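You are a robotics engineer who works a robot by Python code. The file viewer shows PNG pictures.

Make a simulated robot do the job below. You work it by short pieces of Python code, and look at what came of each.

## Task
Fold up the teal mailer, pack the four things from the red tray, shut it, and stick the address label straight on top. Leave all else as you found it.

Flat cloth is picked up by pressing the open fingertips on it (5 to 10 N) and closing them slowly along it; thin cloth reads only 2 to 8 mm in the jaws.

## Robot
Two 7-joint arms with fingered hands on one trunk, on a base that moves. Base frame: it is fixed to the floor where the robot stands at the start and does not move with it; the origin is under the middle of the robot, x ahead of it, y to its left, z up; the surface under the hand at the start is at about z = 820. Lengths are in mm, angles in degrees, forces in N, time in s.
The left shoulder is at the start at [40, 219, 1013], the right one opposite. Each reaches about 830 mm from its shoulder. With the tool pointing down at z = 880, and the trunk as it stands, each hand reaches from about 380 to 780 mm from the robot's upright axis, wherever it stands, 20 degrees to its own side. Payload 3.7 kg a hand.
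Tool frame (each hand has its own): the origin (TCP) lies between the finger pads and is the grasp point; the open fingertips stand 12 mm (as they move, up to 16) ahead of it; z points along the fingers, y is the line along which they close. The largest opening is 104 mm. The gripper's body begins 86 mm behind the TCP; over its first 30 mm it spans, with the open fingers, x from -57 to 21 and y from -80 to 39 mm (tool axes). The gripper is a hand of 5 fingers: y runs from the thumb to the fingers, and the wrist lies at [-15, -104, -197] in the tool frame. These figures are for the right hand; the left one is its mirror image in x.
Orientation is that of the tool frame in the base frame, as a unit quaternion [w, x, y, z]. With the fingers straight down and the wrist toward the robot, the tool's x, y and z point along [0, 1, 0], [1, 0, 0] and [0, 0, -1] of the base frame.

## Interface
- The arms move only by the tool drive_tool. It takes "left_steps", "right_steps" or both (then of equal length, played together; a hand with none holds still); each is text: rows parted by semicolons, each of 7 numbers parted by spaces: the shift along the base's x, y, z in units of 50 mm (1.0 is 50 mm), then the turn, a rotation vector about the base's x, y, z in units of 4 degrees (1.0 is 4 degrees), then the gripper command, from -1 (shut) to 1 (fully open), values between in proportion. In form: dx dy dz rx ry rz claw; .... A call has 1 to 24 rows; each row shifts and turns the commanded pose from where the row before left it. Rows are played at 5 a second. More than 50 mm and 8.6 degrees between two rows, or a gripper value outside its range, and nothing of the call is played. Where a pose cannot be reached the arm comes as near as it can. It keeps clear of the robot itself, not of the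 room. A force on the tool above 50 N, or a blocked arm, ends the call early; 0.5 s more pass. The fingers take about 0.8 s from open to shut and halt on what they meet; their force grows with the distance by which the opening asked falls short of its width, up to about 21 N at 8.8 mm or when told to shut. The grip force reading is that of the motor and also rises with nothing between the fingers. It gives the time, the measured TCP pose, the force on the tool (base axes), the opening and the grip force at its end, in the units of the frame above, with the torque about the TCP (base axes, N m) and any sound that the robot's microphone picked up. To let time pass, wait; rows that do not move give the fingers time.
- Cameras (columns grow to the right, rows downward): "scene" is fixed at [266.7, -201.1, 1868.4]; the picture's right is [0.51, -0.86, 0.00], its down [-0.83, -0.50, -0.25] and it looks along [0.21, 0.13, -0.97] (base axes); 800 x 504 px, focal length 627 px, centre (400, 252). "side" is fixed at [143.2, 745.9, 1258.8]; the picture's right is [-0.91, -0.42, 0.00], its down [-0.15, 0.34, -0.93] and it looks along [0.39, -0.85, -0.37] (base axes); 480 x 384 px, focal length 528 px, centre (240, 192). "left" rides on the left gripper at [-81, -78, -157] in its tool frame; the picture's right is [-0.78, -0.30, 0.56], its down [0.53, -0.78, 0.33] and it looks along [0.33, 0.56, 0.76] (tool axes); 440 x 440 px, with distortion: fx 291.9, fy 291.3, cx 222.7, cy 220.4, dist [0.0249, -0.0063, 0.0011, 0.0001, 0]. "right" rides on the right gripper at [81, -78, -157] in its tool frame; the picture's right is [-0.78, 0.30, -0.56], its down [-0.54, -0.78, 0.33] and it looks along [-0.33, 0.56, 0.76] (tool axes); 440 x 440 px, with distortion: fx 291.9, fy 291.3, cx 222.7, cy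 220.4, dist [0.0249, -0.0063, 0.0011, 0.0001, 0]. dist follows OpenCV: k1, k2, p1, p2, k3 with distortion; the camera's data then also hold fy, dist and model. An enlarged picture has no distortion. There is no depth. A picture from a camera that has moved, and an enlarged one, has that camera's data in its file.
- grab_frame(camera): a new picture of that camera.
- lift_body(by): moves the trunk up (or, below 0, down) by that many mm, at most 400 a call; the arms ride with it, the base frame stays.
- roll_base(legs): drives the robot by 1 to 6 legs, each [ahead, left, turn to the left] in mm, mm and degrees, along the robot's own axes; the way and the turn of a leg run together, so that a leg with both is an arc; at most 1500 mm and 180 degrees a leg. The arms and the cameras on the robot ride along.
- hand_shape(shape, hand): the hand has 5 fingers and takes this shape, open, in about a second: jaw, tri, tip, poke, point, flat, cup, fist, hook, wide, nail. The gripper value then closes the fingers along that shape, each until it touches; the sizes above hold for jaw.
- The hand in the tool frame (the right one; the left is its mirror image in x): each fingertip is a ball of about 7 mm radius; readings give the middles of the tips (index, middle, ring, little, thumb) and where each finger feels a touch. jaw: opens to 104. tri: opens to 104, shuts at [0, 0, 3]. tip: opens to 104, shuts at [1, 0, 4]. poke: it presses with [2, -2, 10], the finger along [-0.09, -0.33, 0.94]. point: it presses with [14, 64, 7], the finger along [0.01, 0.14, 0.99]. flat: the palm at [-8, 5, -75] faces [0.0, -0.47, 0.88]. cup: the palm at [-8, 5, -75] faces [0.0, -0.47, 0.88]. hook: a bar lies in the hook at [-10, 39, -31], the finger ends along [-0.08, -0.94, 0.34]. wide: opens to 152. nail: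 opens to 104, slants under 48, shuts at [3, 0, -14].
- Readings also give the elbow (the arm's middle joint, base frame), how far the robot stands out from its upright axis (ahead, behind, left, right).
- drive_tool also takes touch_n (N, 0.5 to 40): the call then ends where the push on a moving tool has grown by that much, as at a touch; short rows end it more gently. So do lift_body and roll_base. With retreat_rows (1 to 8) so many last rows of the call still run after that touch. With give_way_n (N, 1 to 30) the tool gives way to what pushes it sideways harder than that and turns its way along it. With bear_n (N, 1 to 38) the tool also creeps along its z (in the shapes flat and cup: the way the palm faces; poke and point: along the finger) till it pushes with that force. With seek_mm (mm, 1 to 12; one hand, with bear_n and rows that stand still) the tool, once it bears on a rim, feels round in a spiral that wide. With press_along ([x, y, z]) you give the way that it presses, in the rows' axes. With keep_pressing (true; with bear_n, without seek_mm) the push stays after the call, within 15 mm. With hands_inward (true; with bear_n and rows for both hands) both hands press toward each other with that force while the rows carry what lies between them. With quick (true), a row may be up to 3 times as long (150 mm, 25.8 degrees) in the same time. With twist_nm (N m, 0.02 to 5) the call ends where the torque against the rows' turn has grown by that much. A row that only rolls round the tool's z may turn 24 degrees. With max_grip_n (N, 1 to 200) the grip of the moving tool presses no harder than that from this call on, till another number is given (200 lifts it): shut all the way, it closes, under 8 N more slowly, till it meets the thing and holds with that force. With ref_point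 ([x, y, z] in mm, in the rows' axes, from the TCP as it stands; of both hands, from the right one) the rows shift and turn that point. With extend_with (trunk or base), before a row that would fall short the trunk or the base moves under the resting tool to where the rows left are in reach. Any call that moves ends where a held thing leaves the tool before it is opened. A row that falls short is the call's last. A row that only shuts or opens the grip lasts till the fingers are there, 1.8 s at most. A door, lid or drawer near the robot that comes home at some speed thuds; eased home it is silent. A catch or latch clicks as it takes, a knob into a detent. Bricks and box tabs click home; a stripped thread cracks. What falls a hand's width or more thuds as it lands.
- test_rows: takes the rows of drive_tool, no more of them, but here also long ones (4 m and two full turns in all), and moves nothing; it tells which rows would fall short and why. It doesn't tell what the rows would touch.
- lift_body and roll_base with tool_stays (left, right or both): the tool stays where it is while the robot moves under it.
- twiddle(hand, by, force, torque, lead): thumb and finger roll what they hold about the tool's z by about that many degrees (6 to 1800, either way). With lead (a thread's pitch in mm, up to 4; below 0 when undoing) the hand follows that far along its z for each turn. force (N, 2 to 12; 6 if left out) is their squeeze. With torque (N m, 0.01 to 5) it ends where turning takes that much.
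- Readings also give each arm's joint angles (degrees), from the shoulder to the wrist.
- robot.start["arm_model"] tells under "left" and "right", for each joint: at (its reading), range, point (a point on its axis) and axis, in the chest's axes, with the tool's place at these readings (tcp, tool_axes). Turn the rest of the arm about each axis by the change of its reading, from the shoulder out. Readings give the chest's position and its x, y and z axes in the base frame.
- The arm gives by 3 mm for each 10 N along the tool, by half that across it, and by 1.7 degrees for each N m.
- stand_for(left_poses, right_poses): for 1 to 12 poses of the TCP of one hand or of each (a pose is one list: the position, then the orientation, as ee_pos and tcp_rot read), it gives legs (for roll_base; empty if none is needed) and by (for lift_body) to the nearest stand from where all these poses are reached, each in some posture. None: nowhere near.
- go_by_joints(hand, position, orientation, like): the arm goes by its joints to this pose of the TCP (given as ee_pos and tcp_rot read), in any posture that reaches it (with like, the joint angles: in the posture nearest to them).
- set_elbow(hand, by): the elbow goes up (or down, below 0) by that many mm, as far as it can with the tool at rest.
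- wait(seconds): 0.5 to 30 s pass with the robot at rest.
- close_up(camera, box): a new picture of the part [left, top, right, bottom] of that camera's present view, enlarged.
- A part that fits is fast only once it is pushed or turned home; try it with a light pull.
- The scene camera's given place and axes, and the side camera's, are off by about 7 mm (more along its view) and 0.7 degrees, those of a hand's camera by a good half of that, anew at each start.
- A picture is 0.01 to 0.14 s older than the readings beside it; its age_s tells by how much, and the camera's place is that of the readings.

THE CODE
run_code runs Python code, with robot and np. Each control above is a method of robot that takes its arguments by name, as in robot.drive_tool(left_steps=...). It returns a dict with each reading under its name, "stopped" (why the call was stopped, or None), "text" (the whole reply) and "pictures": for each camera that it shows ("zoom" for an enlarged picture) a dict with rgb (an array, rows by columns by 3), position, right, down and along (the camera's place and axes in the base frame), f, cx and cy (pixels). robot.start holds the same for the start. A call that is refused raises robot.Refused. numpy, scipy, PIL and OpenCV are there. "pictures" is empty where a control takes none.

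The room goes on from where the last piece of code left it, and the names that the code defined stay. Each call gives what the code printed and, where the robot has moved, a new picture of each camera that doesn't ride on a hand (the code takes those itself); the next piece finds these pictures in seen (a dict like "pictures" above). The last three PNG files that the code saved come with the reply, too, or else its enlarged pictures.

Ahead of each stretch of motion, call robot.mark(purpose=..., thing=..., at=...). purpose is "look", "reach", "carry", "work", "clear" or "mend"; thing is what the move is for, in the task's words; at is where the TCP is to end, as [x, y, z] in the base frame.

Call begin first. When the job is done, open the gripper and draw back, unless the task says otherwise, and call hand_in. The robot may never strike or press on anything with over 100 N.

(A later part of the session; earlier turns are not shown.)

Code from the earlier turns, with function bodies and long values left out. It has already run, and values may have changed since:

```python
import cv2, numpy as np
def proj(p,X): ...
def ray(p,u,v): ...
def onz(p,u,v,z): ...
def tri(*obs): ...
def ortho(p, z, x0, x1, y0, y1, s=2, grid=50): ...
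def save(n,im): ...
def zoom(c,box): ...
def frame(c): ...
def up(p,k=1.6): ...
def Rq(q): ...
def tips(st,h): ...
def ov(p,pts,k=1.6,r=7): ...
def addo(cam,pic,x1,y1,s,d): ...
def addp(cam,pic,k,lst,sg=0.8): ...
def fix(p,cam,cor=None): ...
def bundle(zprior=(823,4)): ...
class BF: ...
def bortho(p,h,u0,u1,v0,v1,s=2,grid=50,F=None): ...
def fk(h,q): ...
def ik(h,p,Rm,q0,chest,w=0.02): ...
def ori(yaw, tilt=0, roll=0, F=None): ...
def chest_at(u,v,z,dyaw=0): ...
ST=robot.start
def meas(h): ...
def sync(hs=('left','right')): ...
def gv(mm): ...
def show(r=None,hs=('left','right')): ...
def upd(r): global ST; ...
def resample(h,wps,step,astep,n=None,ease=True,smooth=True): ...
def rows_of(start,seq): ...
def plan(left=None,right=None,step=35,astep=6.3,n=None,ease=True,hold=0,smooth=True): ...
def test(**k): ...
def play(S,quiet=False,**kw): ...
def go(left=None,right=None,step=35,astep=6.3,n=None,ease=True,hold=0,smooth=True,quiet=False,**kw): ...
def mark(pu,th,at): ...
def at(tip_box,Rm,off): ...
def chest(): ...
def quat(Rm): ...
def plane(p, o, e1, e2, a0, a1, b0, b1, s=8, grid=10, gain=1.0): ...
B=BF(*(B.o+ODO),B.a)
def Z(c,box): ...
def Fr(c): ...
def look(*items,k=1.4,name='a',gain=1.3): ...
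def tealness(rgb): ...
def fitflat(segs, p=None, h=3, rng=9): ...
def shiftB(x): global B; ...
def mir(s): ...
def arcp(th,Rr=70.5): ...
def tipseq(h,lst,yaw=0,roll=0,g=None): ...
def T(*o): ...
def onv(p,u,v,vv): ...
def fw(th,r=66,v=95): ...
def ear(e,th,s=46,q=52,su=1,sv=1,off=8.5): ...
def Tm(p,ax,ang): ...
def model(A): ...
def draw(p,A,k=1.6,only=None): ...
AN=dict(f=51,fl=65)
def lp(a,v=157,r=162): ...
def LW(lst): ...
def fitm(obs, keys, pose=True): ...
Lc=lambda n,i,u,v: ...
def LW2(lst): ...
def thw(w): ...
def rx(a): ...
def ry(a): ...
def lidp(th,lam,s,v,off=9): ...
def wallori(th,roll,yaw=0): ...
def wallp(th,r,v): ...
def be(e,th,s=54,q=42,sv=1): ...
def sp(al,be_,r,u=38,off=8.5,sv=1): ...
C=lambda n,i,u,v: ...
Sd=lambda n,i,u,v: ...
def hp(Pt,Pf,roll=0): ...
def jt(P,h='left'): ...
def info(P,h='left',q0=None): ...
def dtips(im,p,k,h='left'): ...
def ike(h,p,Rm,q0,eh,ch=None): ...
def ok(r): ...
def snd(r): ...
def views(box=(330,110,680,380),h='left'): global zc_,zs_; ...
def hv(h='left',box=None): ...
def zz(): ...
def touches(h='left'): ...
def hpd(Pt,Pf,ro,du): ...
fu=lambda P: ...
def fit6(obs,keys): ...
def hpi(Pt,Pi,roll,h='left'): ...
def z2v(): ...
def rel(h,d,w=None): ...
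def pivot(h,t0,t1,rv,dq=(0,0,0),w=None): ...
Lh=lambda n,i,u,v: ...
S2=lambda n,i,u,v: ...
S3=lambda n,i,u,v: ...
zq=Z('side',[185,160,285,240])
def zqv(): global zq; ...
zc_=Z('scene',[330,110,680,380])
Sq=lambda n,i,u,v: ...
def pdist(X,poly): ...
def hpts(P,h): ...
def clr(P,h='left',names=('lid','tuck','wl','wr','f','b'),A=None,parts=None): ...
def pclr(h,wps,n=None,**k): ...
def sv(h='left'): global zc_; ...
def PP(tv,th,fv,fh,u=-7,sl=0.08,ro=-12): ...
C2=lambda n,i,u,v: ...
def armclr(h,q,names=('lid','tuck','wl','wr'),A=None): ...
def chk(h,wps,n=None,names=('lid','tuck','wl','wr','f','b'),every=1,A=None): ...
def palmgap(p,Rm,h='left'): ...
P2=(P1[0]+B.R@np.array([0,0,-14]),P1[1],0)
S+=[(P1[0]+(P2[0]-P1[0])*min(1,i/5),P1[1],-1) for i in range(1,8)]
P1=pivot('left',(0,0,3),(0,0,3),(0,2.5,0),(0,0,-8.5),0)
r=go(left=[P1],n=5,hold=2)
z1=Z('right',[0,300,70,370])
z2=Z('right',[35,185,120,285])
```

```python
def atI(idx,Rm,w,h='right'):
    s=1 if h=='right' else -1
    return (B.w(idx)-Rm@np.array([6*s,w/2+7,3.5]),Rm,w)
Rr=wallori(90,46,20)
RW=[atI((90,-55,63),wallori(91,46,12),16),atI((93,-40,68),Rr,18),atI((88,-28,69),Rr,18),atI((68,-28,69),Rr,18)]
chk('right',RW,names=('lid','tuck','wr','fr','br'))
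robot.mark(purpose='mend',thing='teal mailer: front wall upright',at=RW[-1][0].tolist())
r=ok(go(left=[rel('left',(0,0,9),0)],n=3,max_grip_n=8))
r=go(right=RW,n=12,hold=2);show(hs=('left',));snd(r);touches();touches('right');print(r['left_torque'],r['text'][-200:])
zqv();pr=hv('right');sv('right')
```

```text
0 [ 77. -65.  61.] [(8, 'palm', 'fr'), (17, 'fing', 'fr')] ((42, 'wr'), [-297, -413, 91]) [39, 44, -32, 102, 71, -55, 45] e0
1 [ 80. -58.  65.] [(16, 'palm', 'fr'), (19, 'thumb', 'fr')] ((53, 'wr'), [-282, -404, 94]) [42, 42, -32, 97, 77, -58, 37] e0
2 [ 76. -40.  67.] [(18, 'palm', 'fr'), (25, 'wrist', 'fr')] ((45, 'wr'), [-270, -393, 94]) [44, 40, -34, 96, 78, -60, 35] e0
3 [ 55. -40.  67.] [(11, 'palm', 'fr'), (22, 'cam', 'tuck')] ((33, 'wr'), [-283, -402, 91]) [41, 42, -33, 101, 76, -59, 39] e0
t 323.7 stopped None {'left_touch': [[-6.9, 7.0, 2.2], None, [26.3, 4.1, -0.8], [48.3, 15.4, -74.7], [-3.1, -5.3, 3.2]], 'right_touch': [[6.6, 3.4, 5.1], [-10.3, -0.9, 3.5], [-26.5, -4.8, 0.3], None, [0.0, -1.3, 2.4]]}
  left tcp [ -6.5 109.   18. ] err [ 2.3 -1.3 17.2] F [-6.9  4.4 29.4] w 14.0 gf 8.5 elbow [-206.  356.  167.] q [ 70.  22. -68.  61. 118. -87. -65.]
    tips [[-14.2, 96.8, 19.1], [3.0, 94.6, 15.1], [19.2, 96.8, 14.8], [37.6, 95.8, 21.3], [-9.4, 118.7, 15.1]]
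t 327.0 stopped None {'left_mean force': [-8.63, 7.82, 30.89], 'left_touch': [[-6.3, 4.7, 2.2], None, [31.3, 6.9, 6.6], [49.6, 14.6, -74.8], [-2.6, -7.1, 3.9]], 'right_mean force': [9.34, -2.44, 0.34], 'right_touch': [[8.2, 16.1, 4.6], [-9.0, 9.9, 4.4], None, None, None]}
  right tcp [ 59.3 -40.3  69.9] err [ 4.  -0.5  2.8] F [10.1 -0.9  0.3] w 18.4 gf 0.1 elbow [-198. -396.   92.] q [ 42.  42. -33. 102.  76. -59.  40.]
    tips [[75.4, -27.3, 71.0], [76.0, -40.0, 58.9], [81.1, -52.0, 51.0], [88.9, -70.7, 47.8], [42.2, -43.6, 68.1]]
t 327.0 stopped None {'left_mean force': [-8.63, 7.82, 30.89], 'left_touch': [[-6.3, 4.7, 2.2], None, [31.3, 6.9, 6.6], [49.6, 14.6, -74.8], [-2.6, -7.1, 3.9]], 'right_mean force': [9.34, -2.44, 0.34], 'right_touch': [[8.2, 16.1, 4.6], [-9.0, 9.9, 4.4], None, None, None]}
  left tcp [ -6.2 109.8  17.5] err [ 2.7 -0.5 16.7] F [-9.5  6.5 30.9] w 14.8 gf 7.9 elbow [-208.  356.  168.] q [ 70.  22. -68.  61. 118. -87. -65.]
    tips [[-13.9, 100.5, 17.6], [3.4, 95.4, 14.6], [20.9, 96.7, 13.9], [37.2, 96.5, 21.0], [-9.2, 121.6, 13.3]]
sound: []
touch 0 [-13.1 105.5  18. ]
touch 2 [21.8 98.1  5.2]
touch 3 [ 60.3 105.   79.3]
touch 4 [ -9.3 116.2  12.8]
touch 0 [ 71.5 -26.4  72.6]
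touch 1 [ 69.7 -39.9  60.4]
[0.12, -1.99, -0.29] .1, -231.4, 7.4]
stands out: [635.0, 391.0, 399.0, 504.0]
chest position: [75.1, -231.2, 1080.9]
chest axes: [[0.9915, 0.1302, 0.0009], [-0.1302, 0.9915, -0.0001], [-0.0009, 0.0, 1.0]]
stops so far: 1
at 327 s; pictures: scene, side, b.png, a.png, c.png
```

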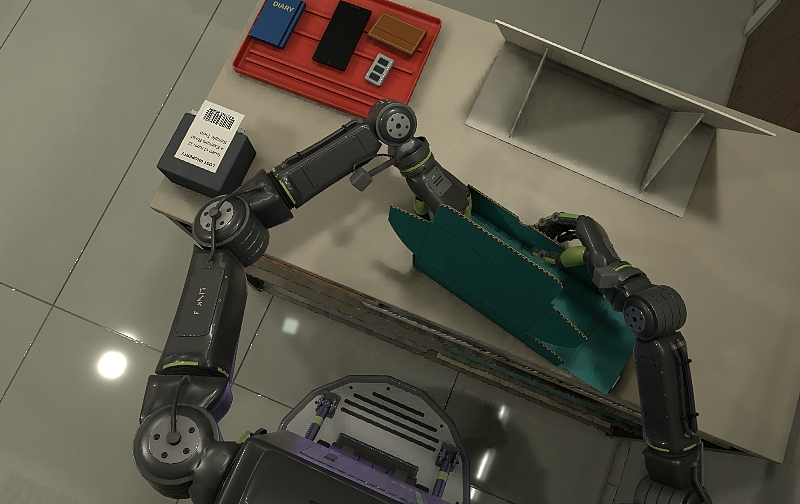

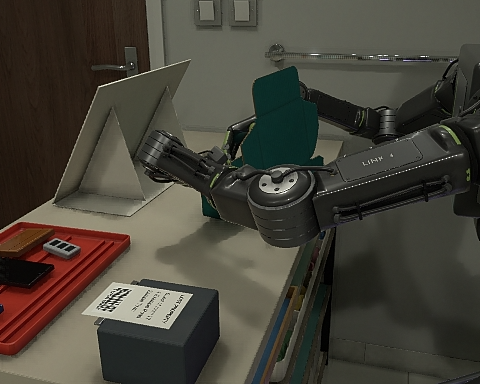

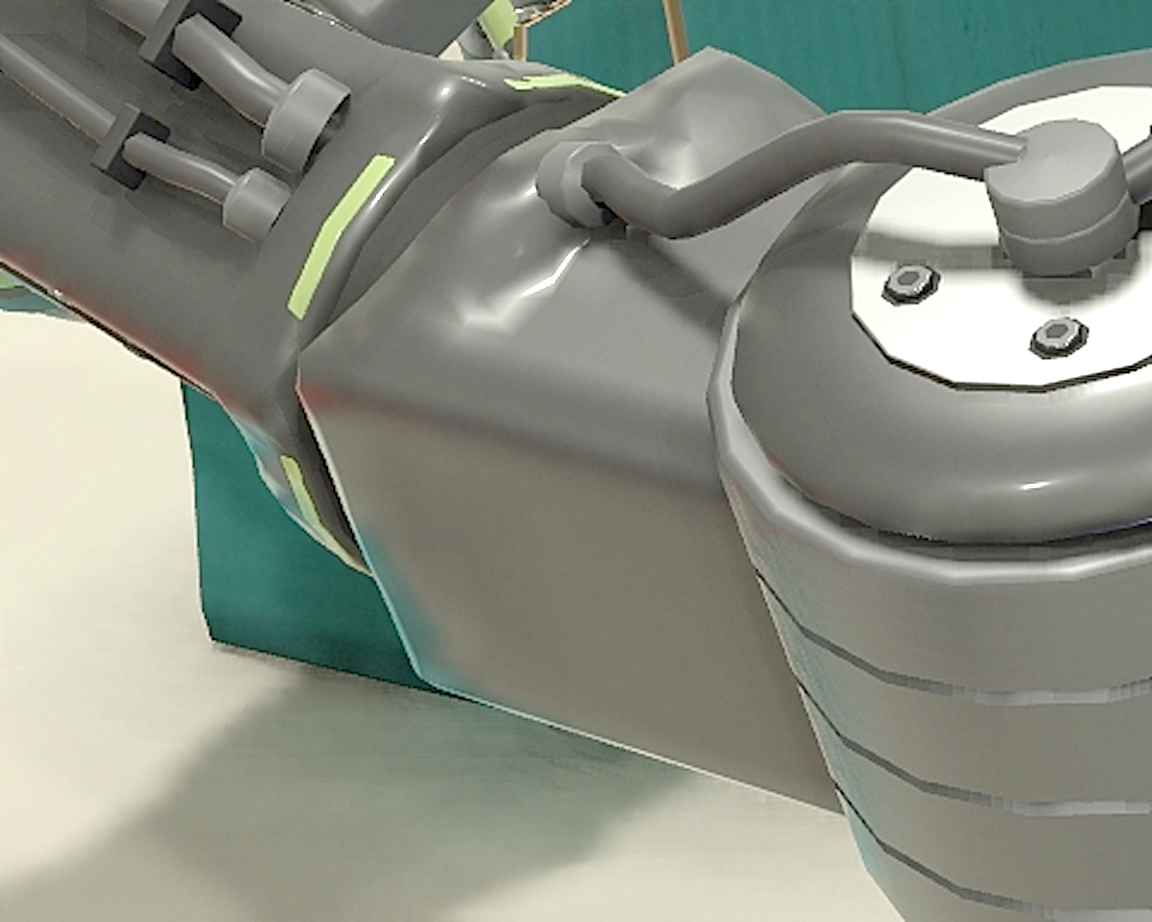

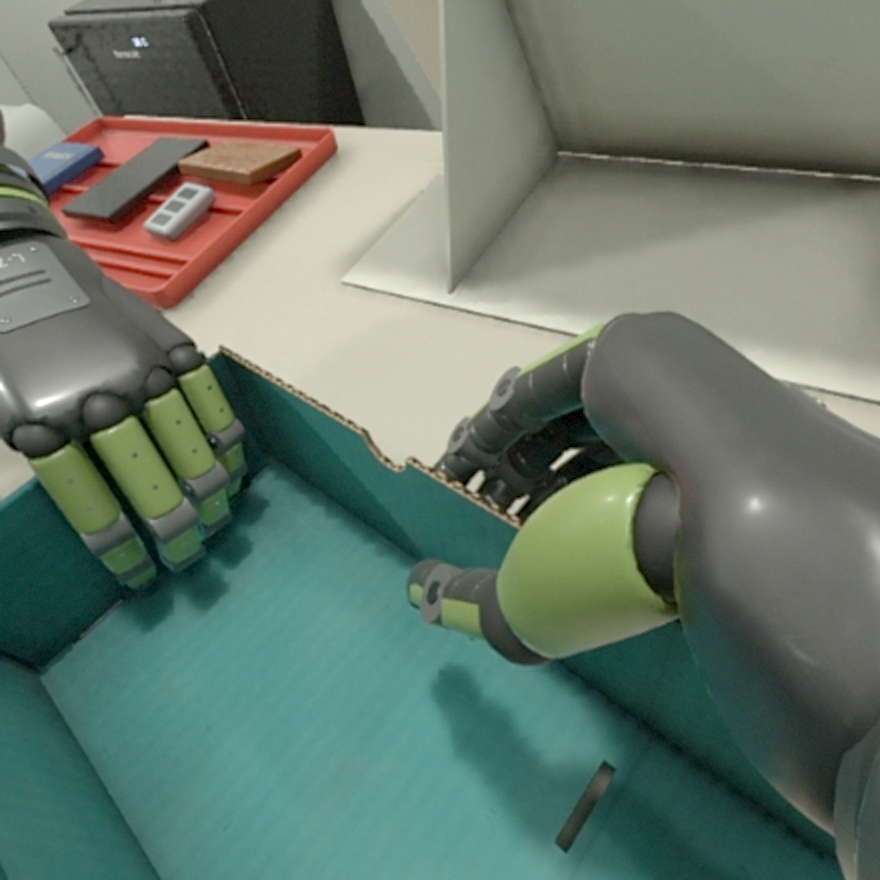

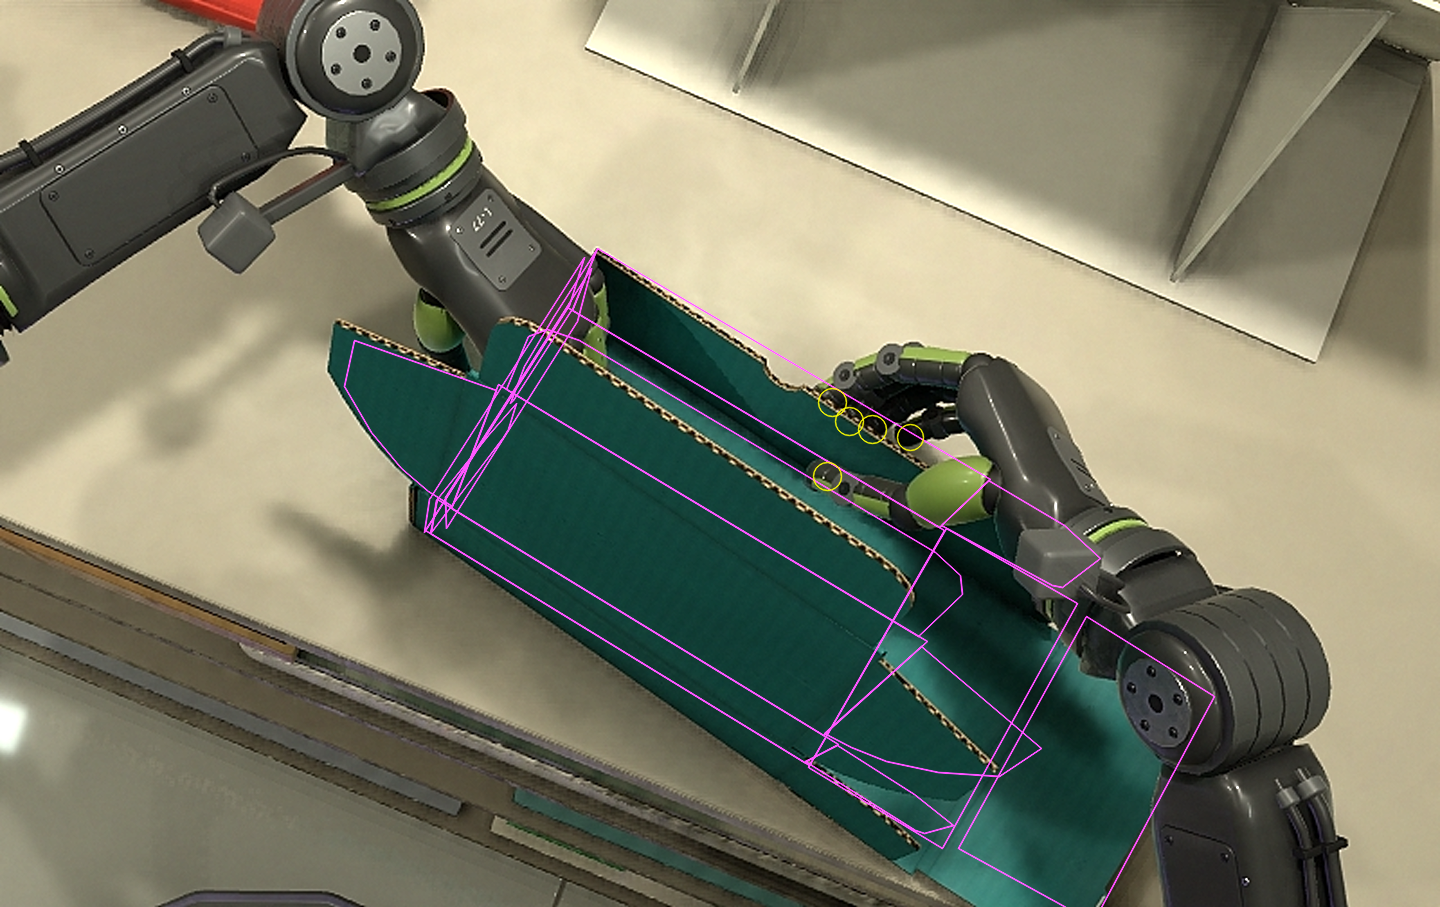

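```python
z1=Z('right',[10,285,80,355]);z2=Z('right',[80,165,160,245])
save('a',np.clip(255*(np.hstack([up(z1,1.7),up(z2,1.7)])/255.)**.5*1.4,0,255))
zc2=Z('scene',[480,250,660,370]);save('c',np.clip(255*(up(zc2,1.8)/255.)**.55*1.3,0,255))
```

```text
at 327 s; pictures: a.png, c.png
```

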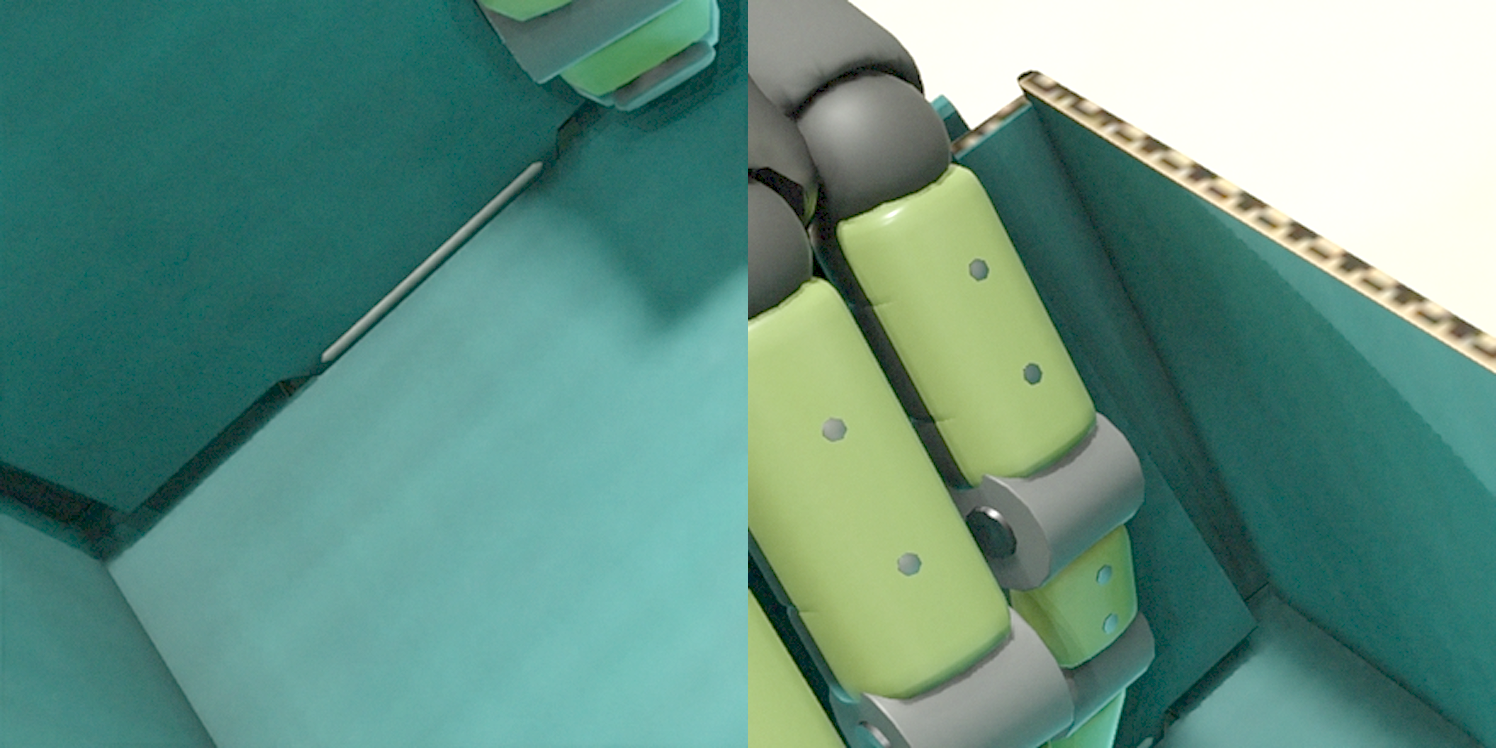

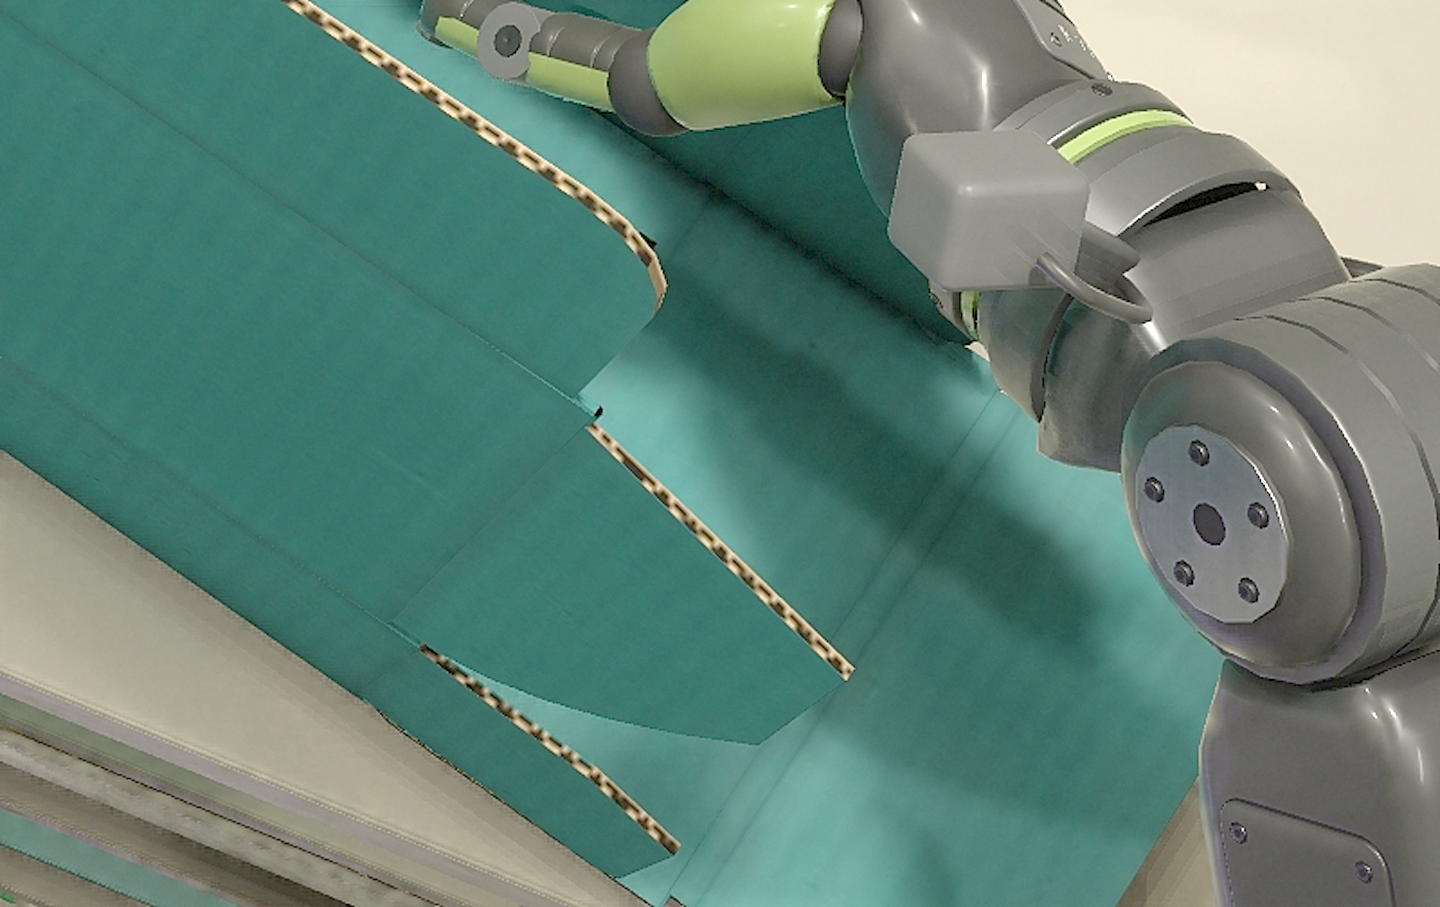

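```python
import inspect
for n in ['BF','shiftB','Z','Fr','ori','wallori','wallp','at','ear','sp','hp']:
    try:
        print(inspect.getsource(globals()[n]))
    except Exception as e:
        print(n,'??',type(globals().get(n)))
print(AN, B.o,B.a)
show()
sc=Fr('scene');sd=Fr('side')
save('a',np.clip(up(sc,1.6)*1.3,0,255))
views()
```

```text
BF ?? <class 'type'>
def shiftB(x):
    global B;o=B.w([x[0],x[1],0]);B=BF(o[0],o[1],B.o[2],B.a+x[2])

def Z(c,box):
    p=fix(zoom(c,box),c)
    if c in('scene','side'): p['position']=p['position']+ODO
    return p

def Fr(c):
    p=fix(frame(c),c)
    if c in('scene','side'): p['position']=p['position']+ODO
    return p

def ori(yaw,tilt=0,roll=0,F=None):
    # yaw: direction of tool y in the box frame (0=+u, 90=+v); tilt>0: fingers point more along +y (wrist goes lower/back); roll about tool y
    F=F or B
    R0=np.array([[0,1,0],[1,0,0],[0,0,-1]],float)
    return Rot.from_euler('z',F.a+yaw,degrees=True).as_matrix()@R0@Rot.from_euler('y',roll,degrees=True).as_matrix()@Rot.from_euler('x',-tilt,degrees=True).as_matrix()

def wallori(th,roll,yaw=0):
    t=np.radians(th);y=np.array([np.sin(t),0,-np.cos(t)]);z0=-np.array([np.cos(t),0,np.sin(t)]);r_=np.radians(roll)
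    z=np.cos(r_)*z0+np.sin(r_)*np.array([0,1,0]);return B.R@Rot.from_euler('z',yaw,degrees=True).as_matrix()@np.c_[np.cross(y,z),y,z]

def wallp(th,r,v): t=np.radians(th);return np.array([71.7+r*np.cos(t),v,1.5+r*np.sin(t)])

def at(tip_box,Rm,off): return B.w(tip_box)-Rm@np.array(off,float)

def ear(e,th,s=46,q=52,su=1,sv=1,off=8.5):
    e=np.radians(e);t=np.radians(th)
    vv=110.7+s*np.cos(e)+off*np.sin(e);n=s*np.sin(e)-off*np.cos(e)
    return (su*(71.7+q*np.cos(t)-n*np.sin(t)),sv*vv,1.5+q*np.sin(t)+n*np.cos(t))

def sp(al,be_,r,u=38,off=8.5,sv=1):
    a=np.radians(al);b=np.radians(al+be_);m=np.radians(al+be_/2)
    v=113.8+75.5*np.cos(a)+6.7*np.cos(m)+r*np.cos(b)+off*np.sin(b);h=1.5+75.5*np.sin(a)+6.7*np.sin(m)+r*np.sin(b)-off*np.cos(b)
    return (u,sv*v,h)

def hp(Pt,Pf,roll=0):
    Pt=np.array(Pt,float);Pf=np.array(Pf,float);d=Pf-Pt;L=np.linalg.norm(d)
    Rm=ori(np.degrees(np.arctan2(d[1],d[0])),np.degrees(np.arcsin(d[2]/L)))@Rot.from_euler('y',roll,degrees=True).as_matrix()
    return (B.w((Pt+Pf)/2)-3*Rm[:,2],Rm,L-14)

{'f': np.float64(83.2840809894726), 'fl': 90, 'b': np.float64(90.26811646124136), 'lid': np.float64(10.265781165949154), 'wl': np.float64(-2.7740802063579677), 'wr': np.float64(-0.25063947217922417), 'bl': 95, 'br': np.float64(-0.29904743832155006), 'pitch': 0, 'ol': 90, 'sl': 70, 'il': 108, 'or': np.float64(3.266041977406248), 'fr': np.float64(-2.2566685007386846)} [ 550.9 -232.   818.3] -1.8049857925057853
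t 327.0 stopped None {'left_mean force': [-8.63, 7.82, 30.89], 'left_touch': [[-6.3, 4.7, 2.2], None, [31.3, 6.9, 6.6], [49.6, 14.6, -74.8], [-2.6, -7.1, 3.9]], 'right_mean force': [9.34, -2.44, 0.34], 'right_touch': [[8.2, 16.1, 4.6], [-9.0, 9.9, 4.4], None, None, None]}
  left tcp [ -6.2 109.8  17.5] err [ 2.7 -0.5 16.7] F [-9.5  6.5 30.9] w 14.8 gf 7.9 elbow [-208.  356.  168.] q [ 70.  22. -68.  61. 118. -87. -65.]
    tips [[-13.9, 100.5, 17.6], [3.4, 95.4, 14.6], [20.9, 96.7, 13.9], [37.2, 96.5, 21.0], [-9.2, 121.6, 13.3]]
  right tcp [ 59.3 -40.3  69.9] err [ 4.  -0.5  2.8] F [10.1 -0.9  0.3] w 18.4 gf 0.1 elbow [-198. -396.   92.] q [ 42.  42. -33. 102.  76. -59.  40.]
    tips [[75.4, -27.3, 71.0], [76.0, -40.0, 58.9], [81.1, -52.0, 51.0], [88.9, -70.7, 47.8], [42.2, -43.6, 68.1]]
at 327 s; pictures: a.png, b.png, c.png
```

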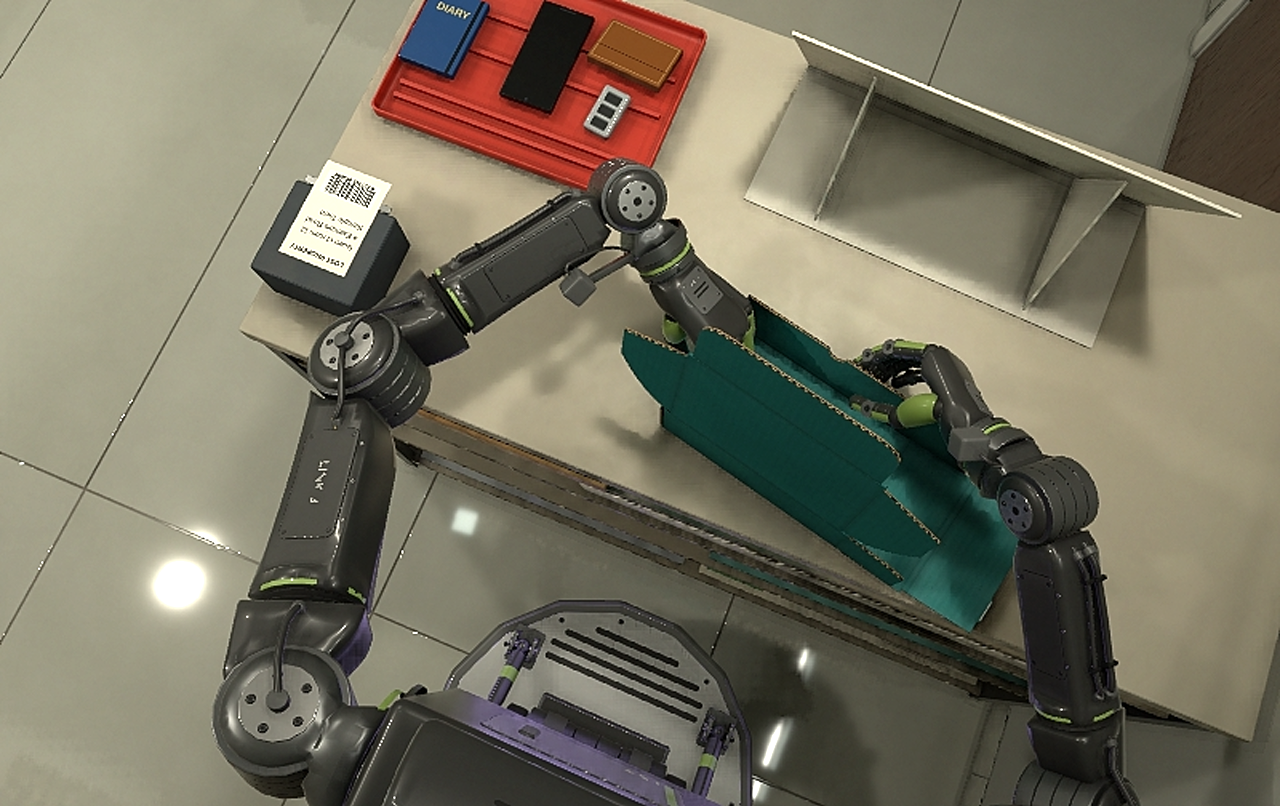

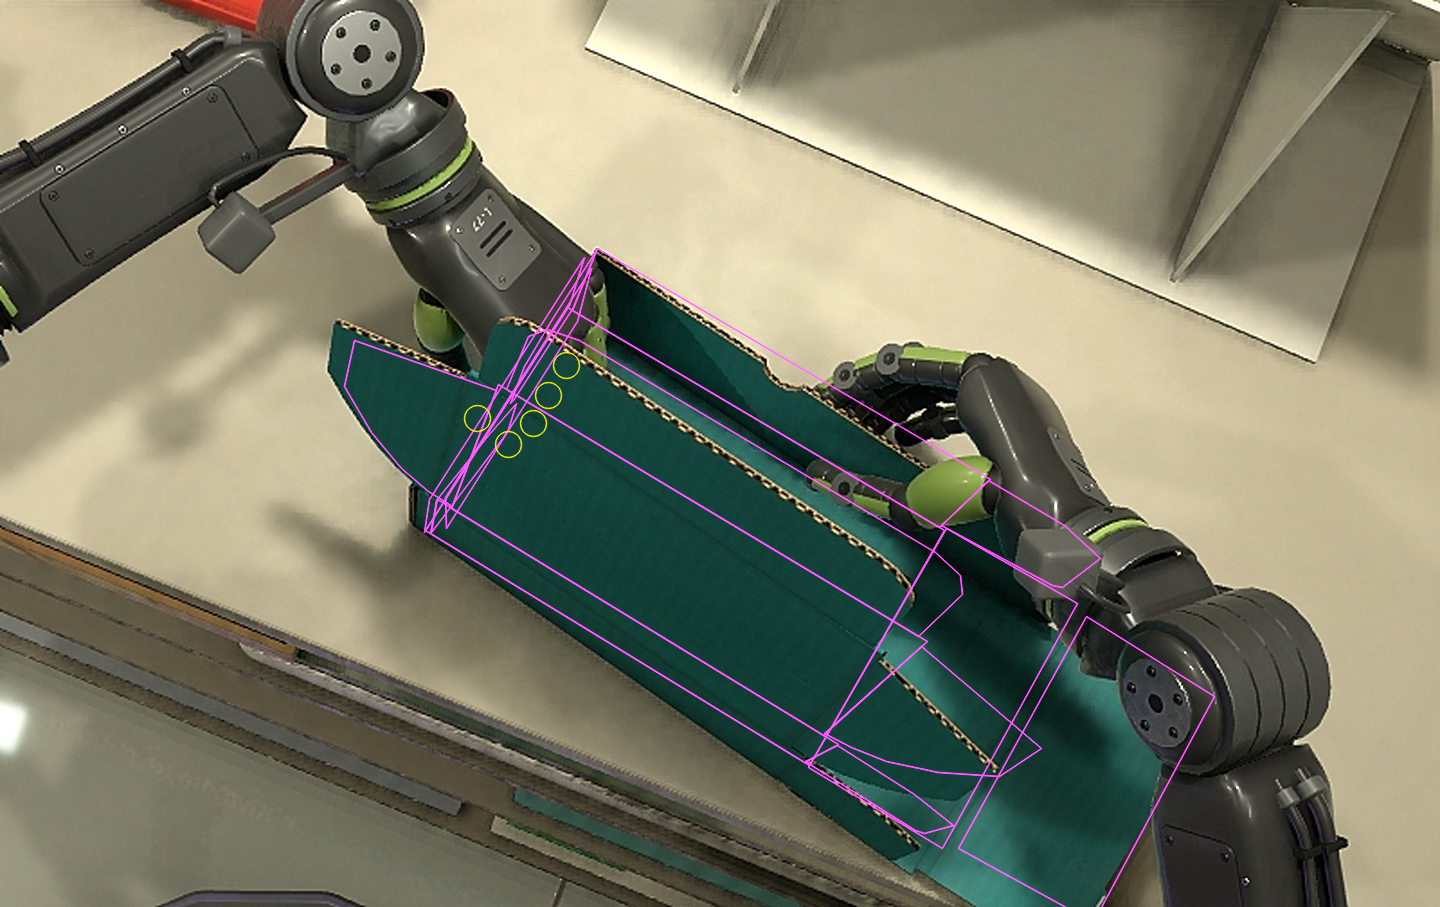

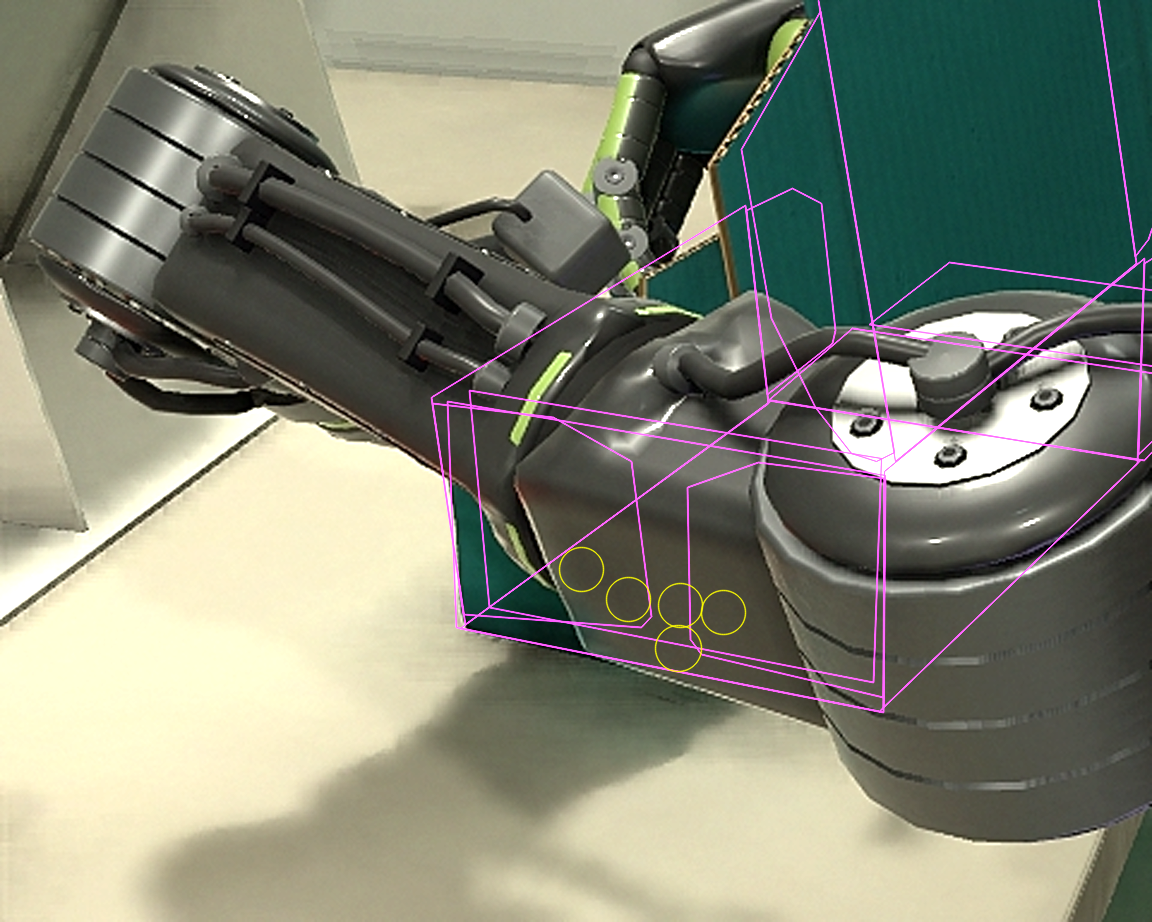

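```python
zc2=Z('scene',[480,250,660,370])
obs=[(zc_,1.8,'f',1,596,250),(zc_,1.8,'wl',5,337,321),(zc_,1.8,'wr',5,997,771),(zc_,1.8,'br',3,918,849),
(zc2,1.8,'lid',3,392,622),(zc2,1.8,'lid',2,598,412),(zc2,1.8,'b',2,422,647),(zc2,1.8,'br',3,678,850),(zc2,1.8,'wr',5,853,673),(zq,2.4,'ol',0,211,636)]
fitm(obs,['f','b','lid','wl','wr','br'])
print(B.o,B.a)
show()
pr=hv('right')
views()
pl=Fr('left');save('c',np.clip(255*(up(pl,2)/255.)**.6*1.2,0,255))
```

```text
shift [-11.    5.8  -3.6] {'f': 80.8, 'b': 93.7, 'lid': 7.0, 'wl': -3.5, 'wr': -1.2, 'br': -0.3} res [-0.3, -0.2, 2.2, 0.9, 2.2, 0.4, -1.8, -0.9, -1.1, -0.2, 3.9, 0.8, -0.7, -0.7, -2.6, -0.6, 1.9, 1.0, -0.2, 1.2]
[ 540.1 -225.8  818.3] -5.4388426850862
t 327.0 stopped None {'left_mean force': [-8.63, 7.82, 30.89], 'left_touch': [[-6.3, 4.7, 2.2], None, [31.3, 6.9, 6.6], [49.6, 14.6, -74.8], [-2.6, -7.1, 3.9]], 'right_mean force': [9.34, -2.44, 0.34], 'right_touch': [[8.2, 16.1, 4.6], [-9.0, 9.9, 4.4], None, None, None]}
  left tcp [ -1.7 104.1  17.5] err [ 2.7 -0.4 16.7] F [-9.9  5.9 30.9] w 14.8 gf 7.9 elbow [-219.  337.  168.] q [ 70.  22. -68.  61. 118. -87. -65.]
    tips [[-8.9, 94.3, 17.6], [8.7, 90.3, 14.6], [26.1, 92.7, 13.9], [42.4, 93.6, 21.0], [-5.5, 115.7, 13.3]]
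  right tcp [ 73.1 -41.5  69.9] err [ 4.1 -0.3  2.8] F [10.2 -0.2  0.3] w 18.4 gf 0.1 elbow [-161. -413.   92.] q [ 42.  42. -33. 102.  76. -59.  40.]
    tips [[88.3, -27.5, 71.0], [89.7, -40.2, 58.9], [95.6, -51.8, 51.0], [104.6, -70.0, 47.8], [56.3, -45.9, 68.1]]
at 327 s; pictures: a.png, b.png, c.png
```

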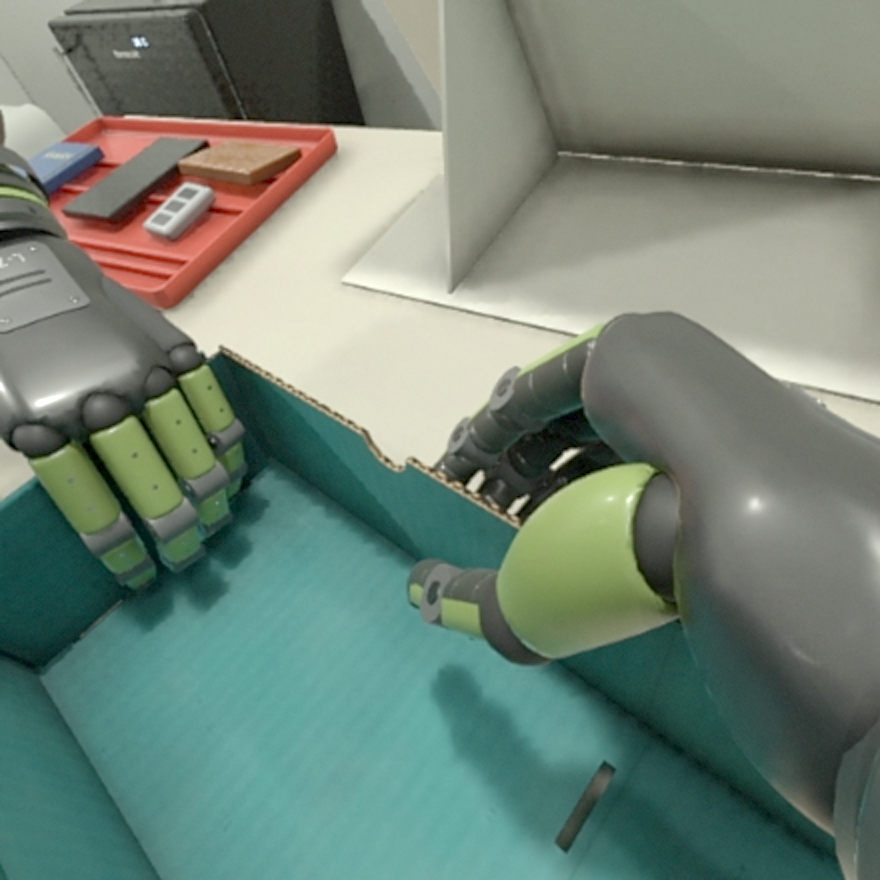

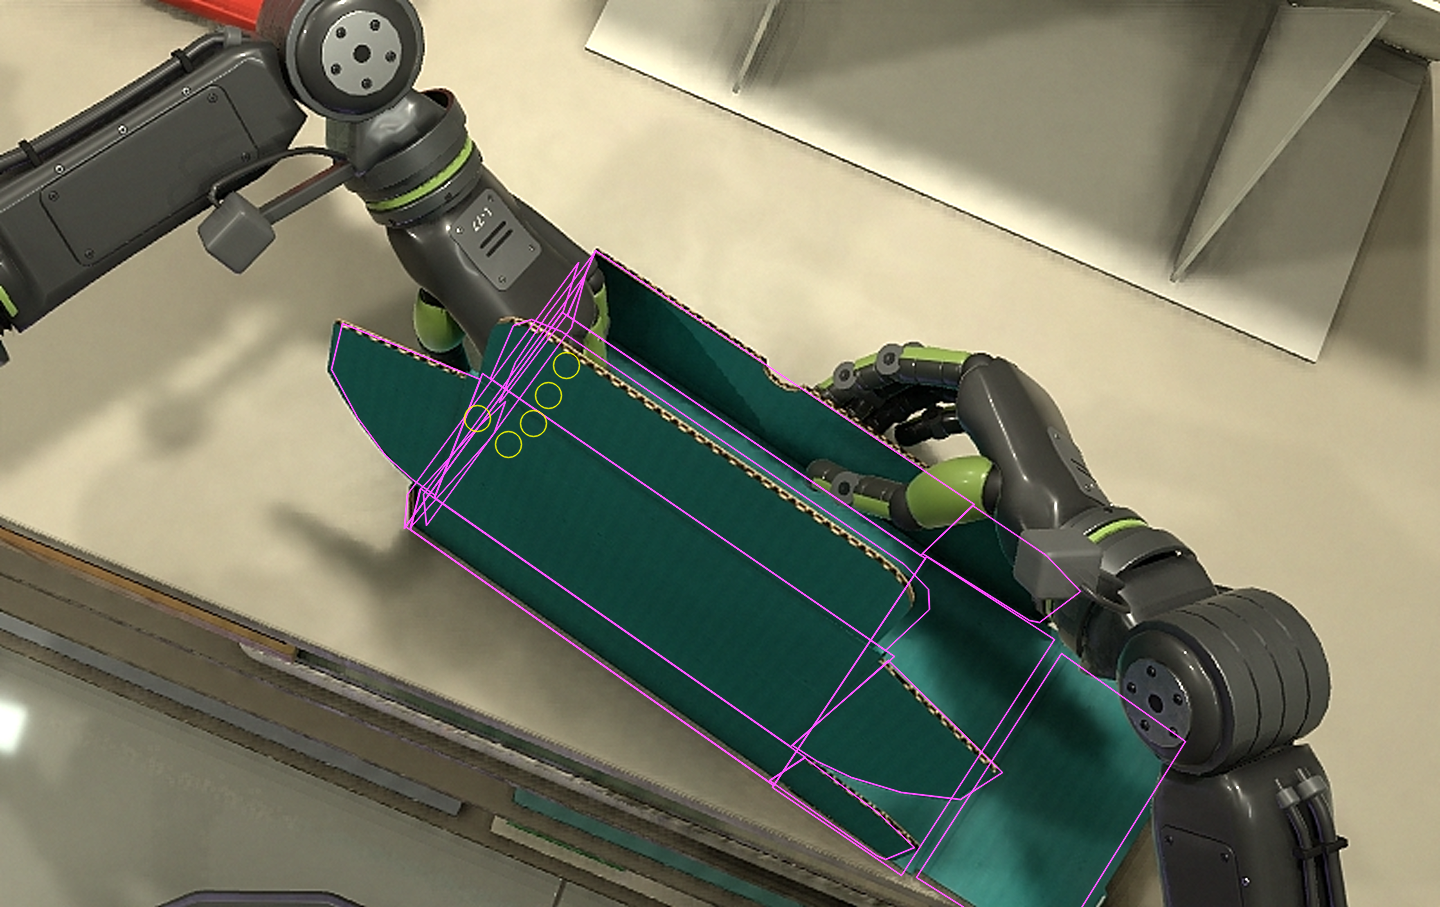

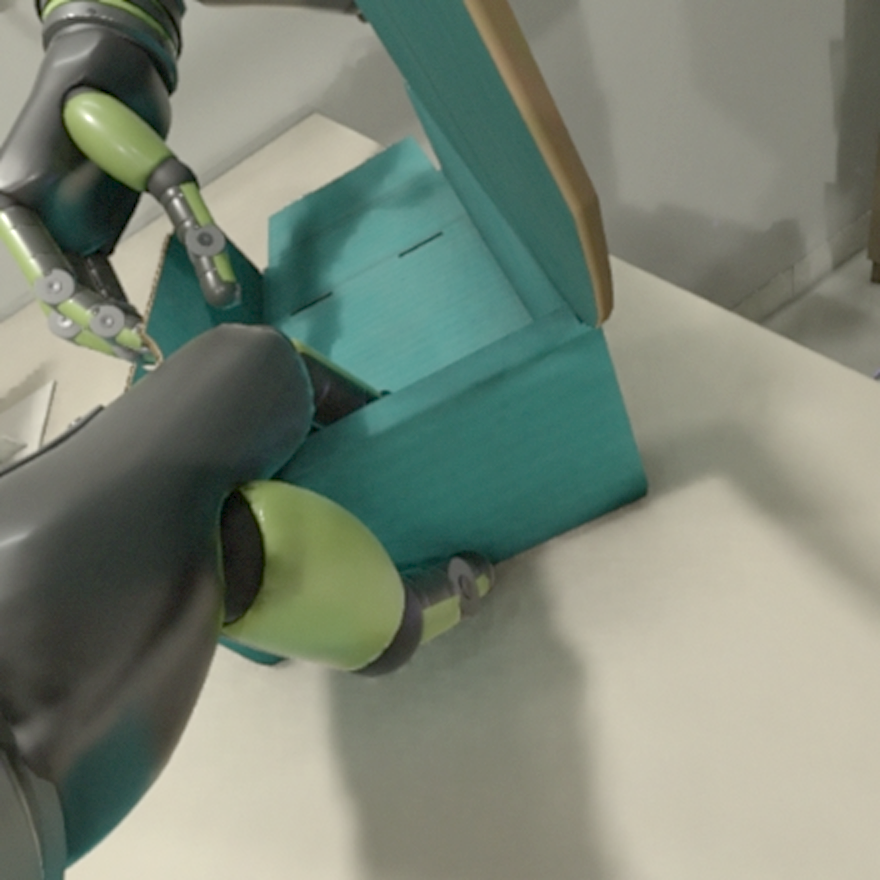

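```python
z1=Z('right',[10,270,84,344]);z2=Z('right',[90,160,164,250])
save('a',np.clip(255*(up(z1,2)/255.)**.5*1.4,0,255));save('b',np.clip(255*(up(z2,2)/255.)**.5*1.4,0,255))
z3=Z('left',[240,130,330,220]);save('c',np.clip(255*(up(z3,2)/255.)**.6*1.2,0,255))
print(z1['rgb'].shape,z2['rgb'].shape)
```

```text
(440, 440, 3) (440, 440, 3)
at 327 s; pictures: a.png, b.png, c.png
```

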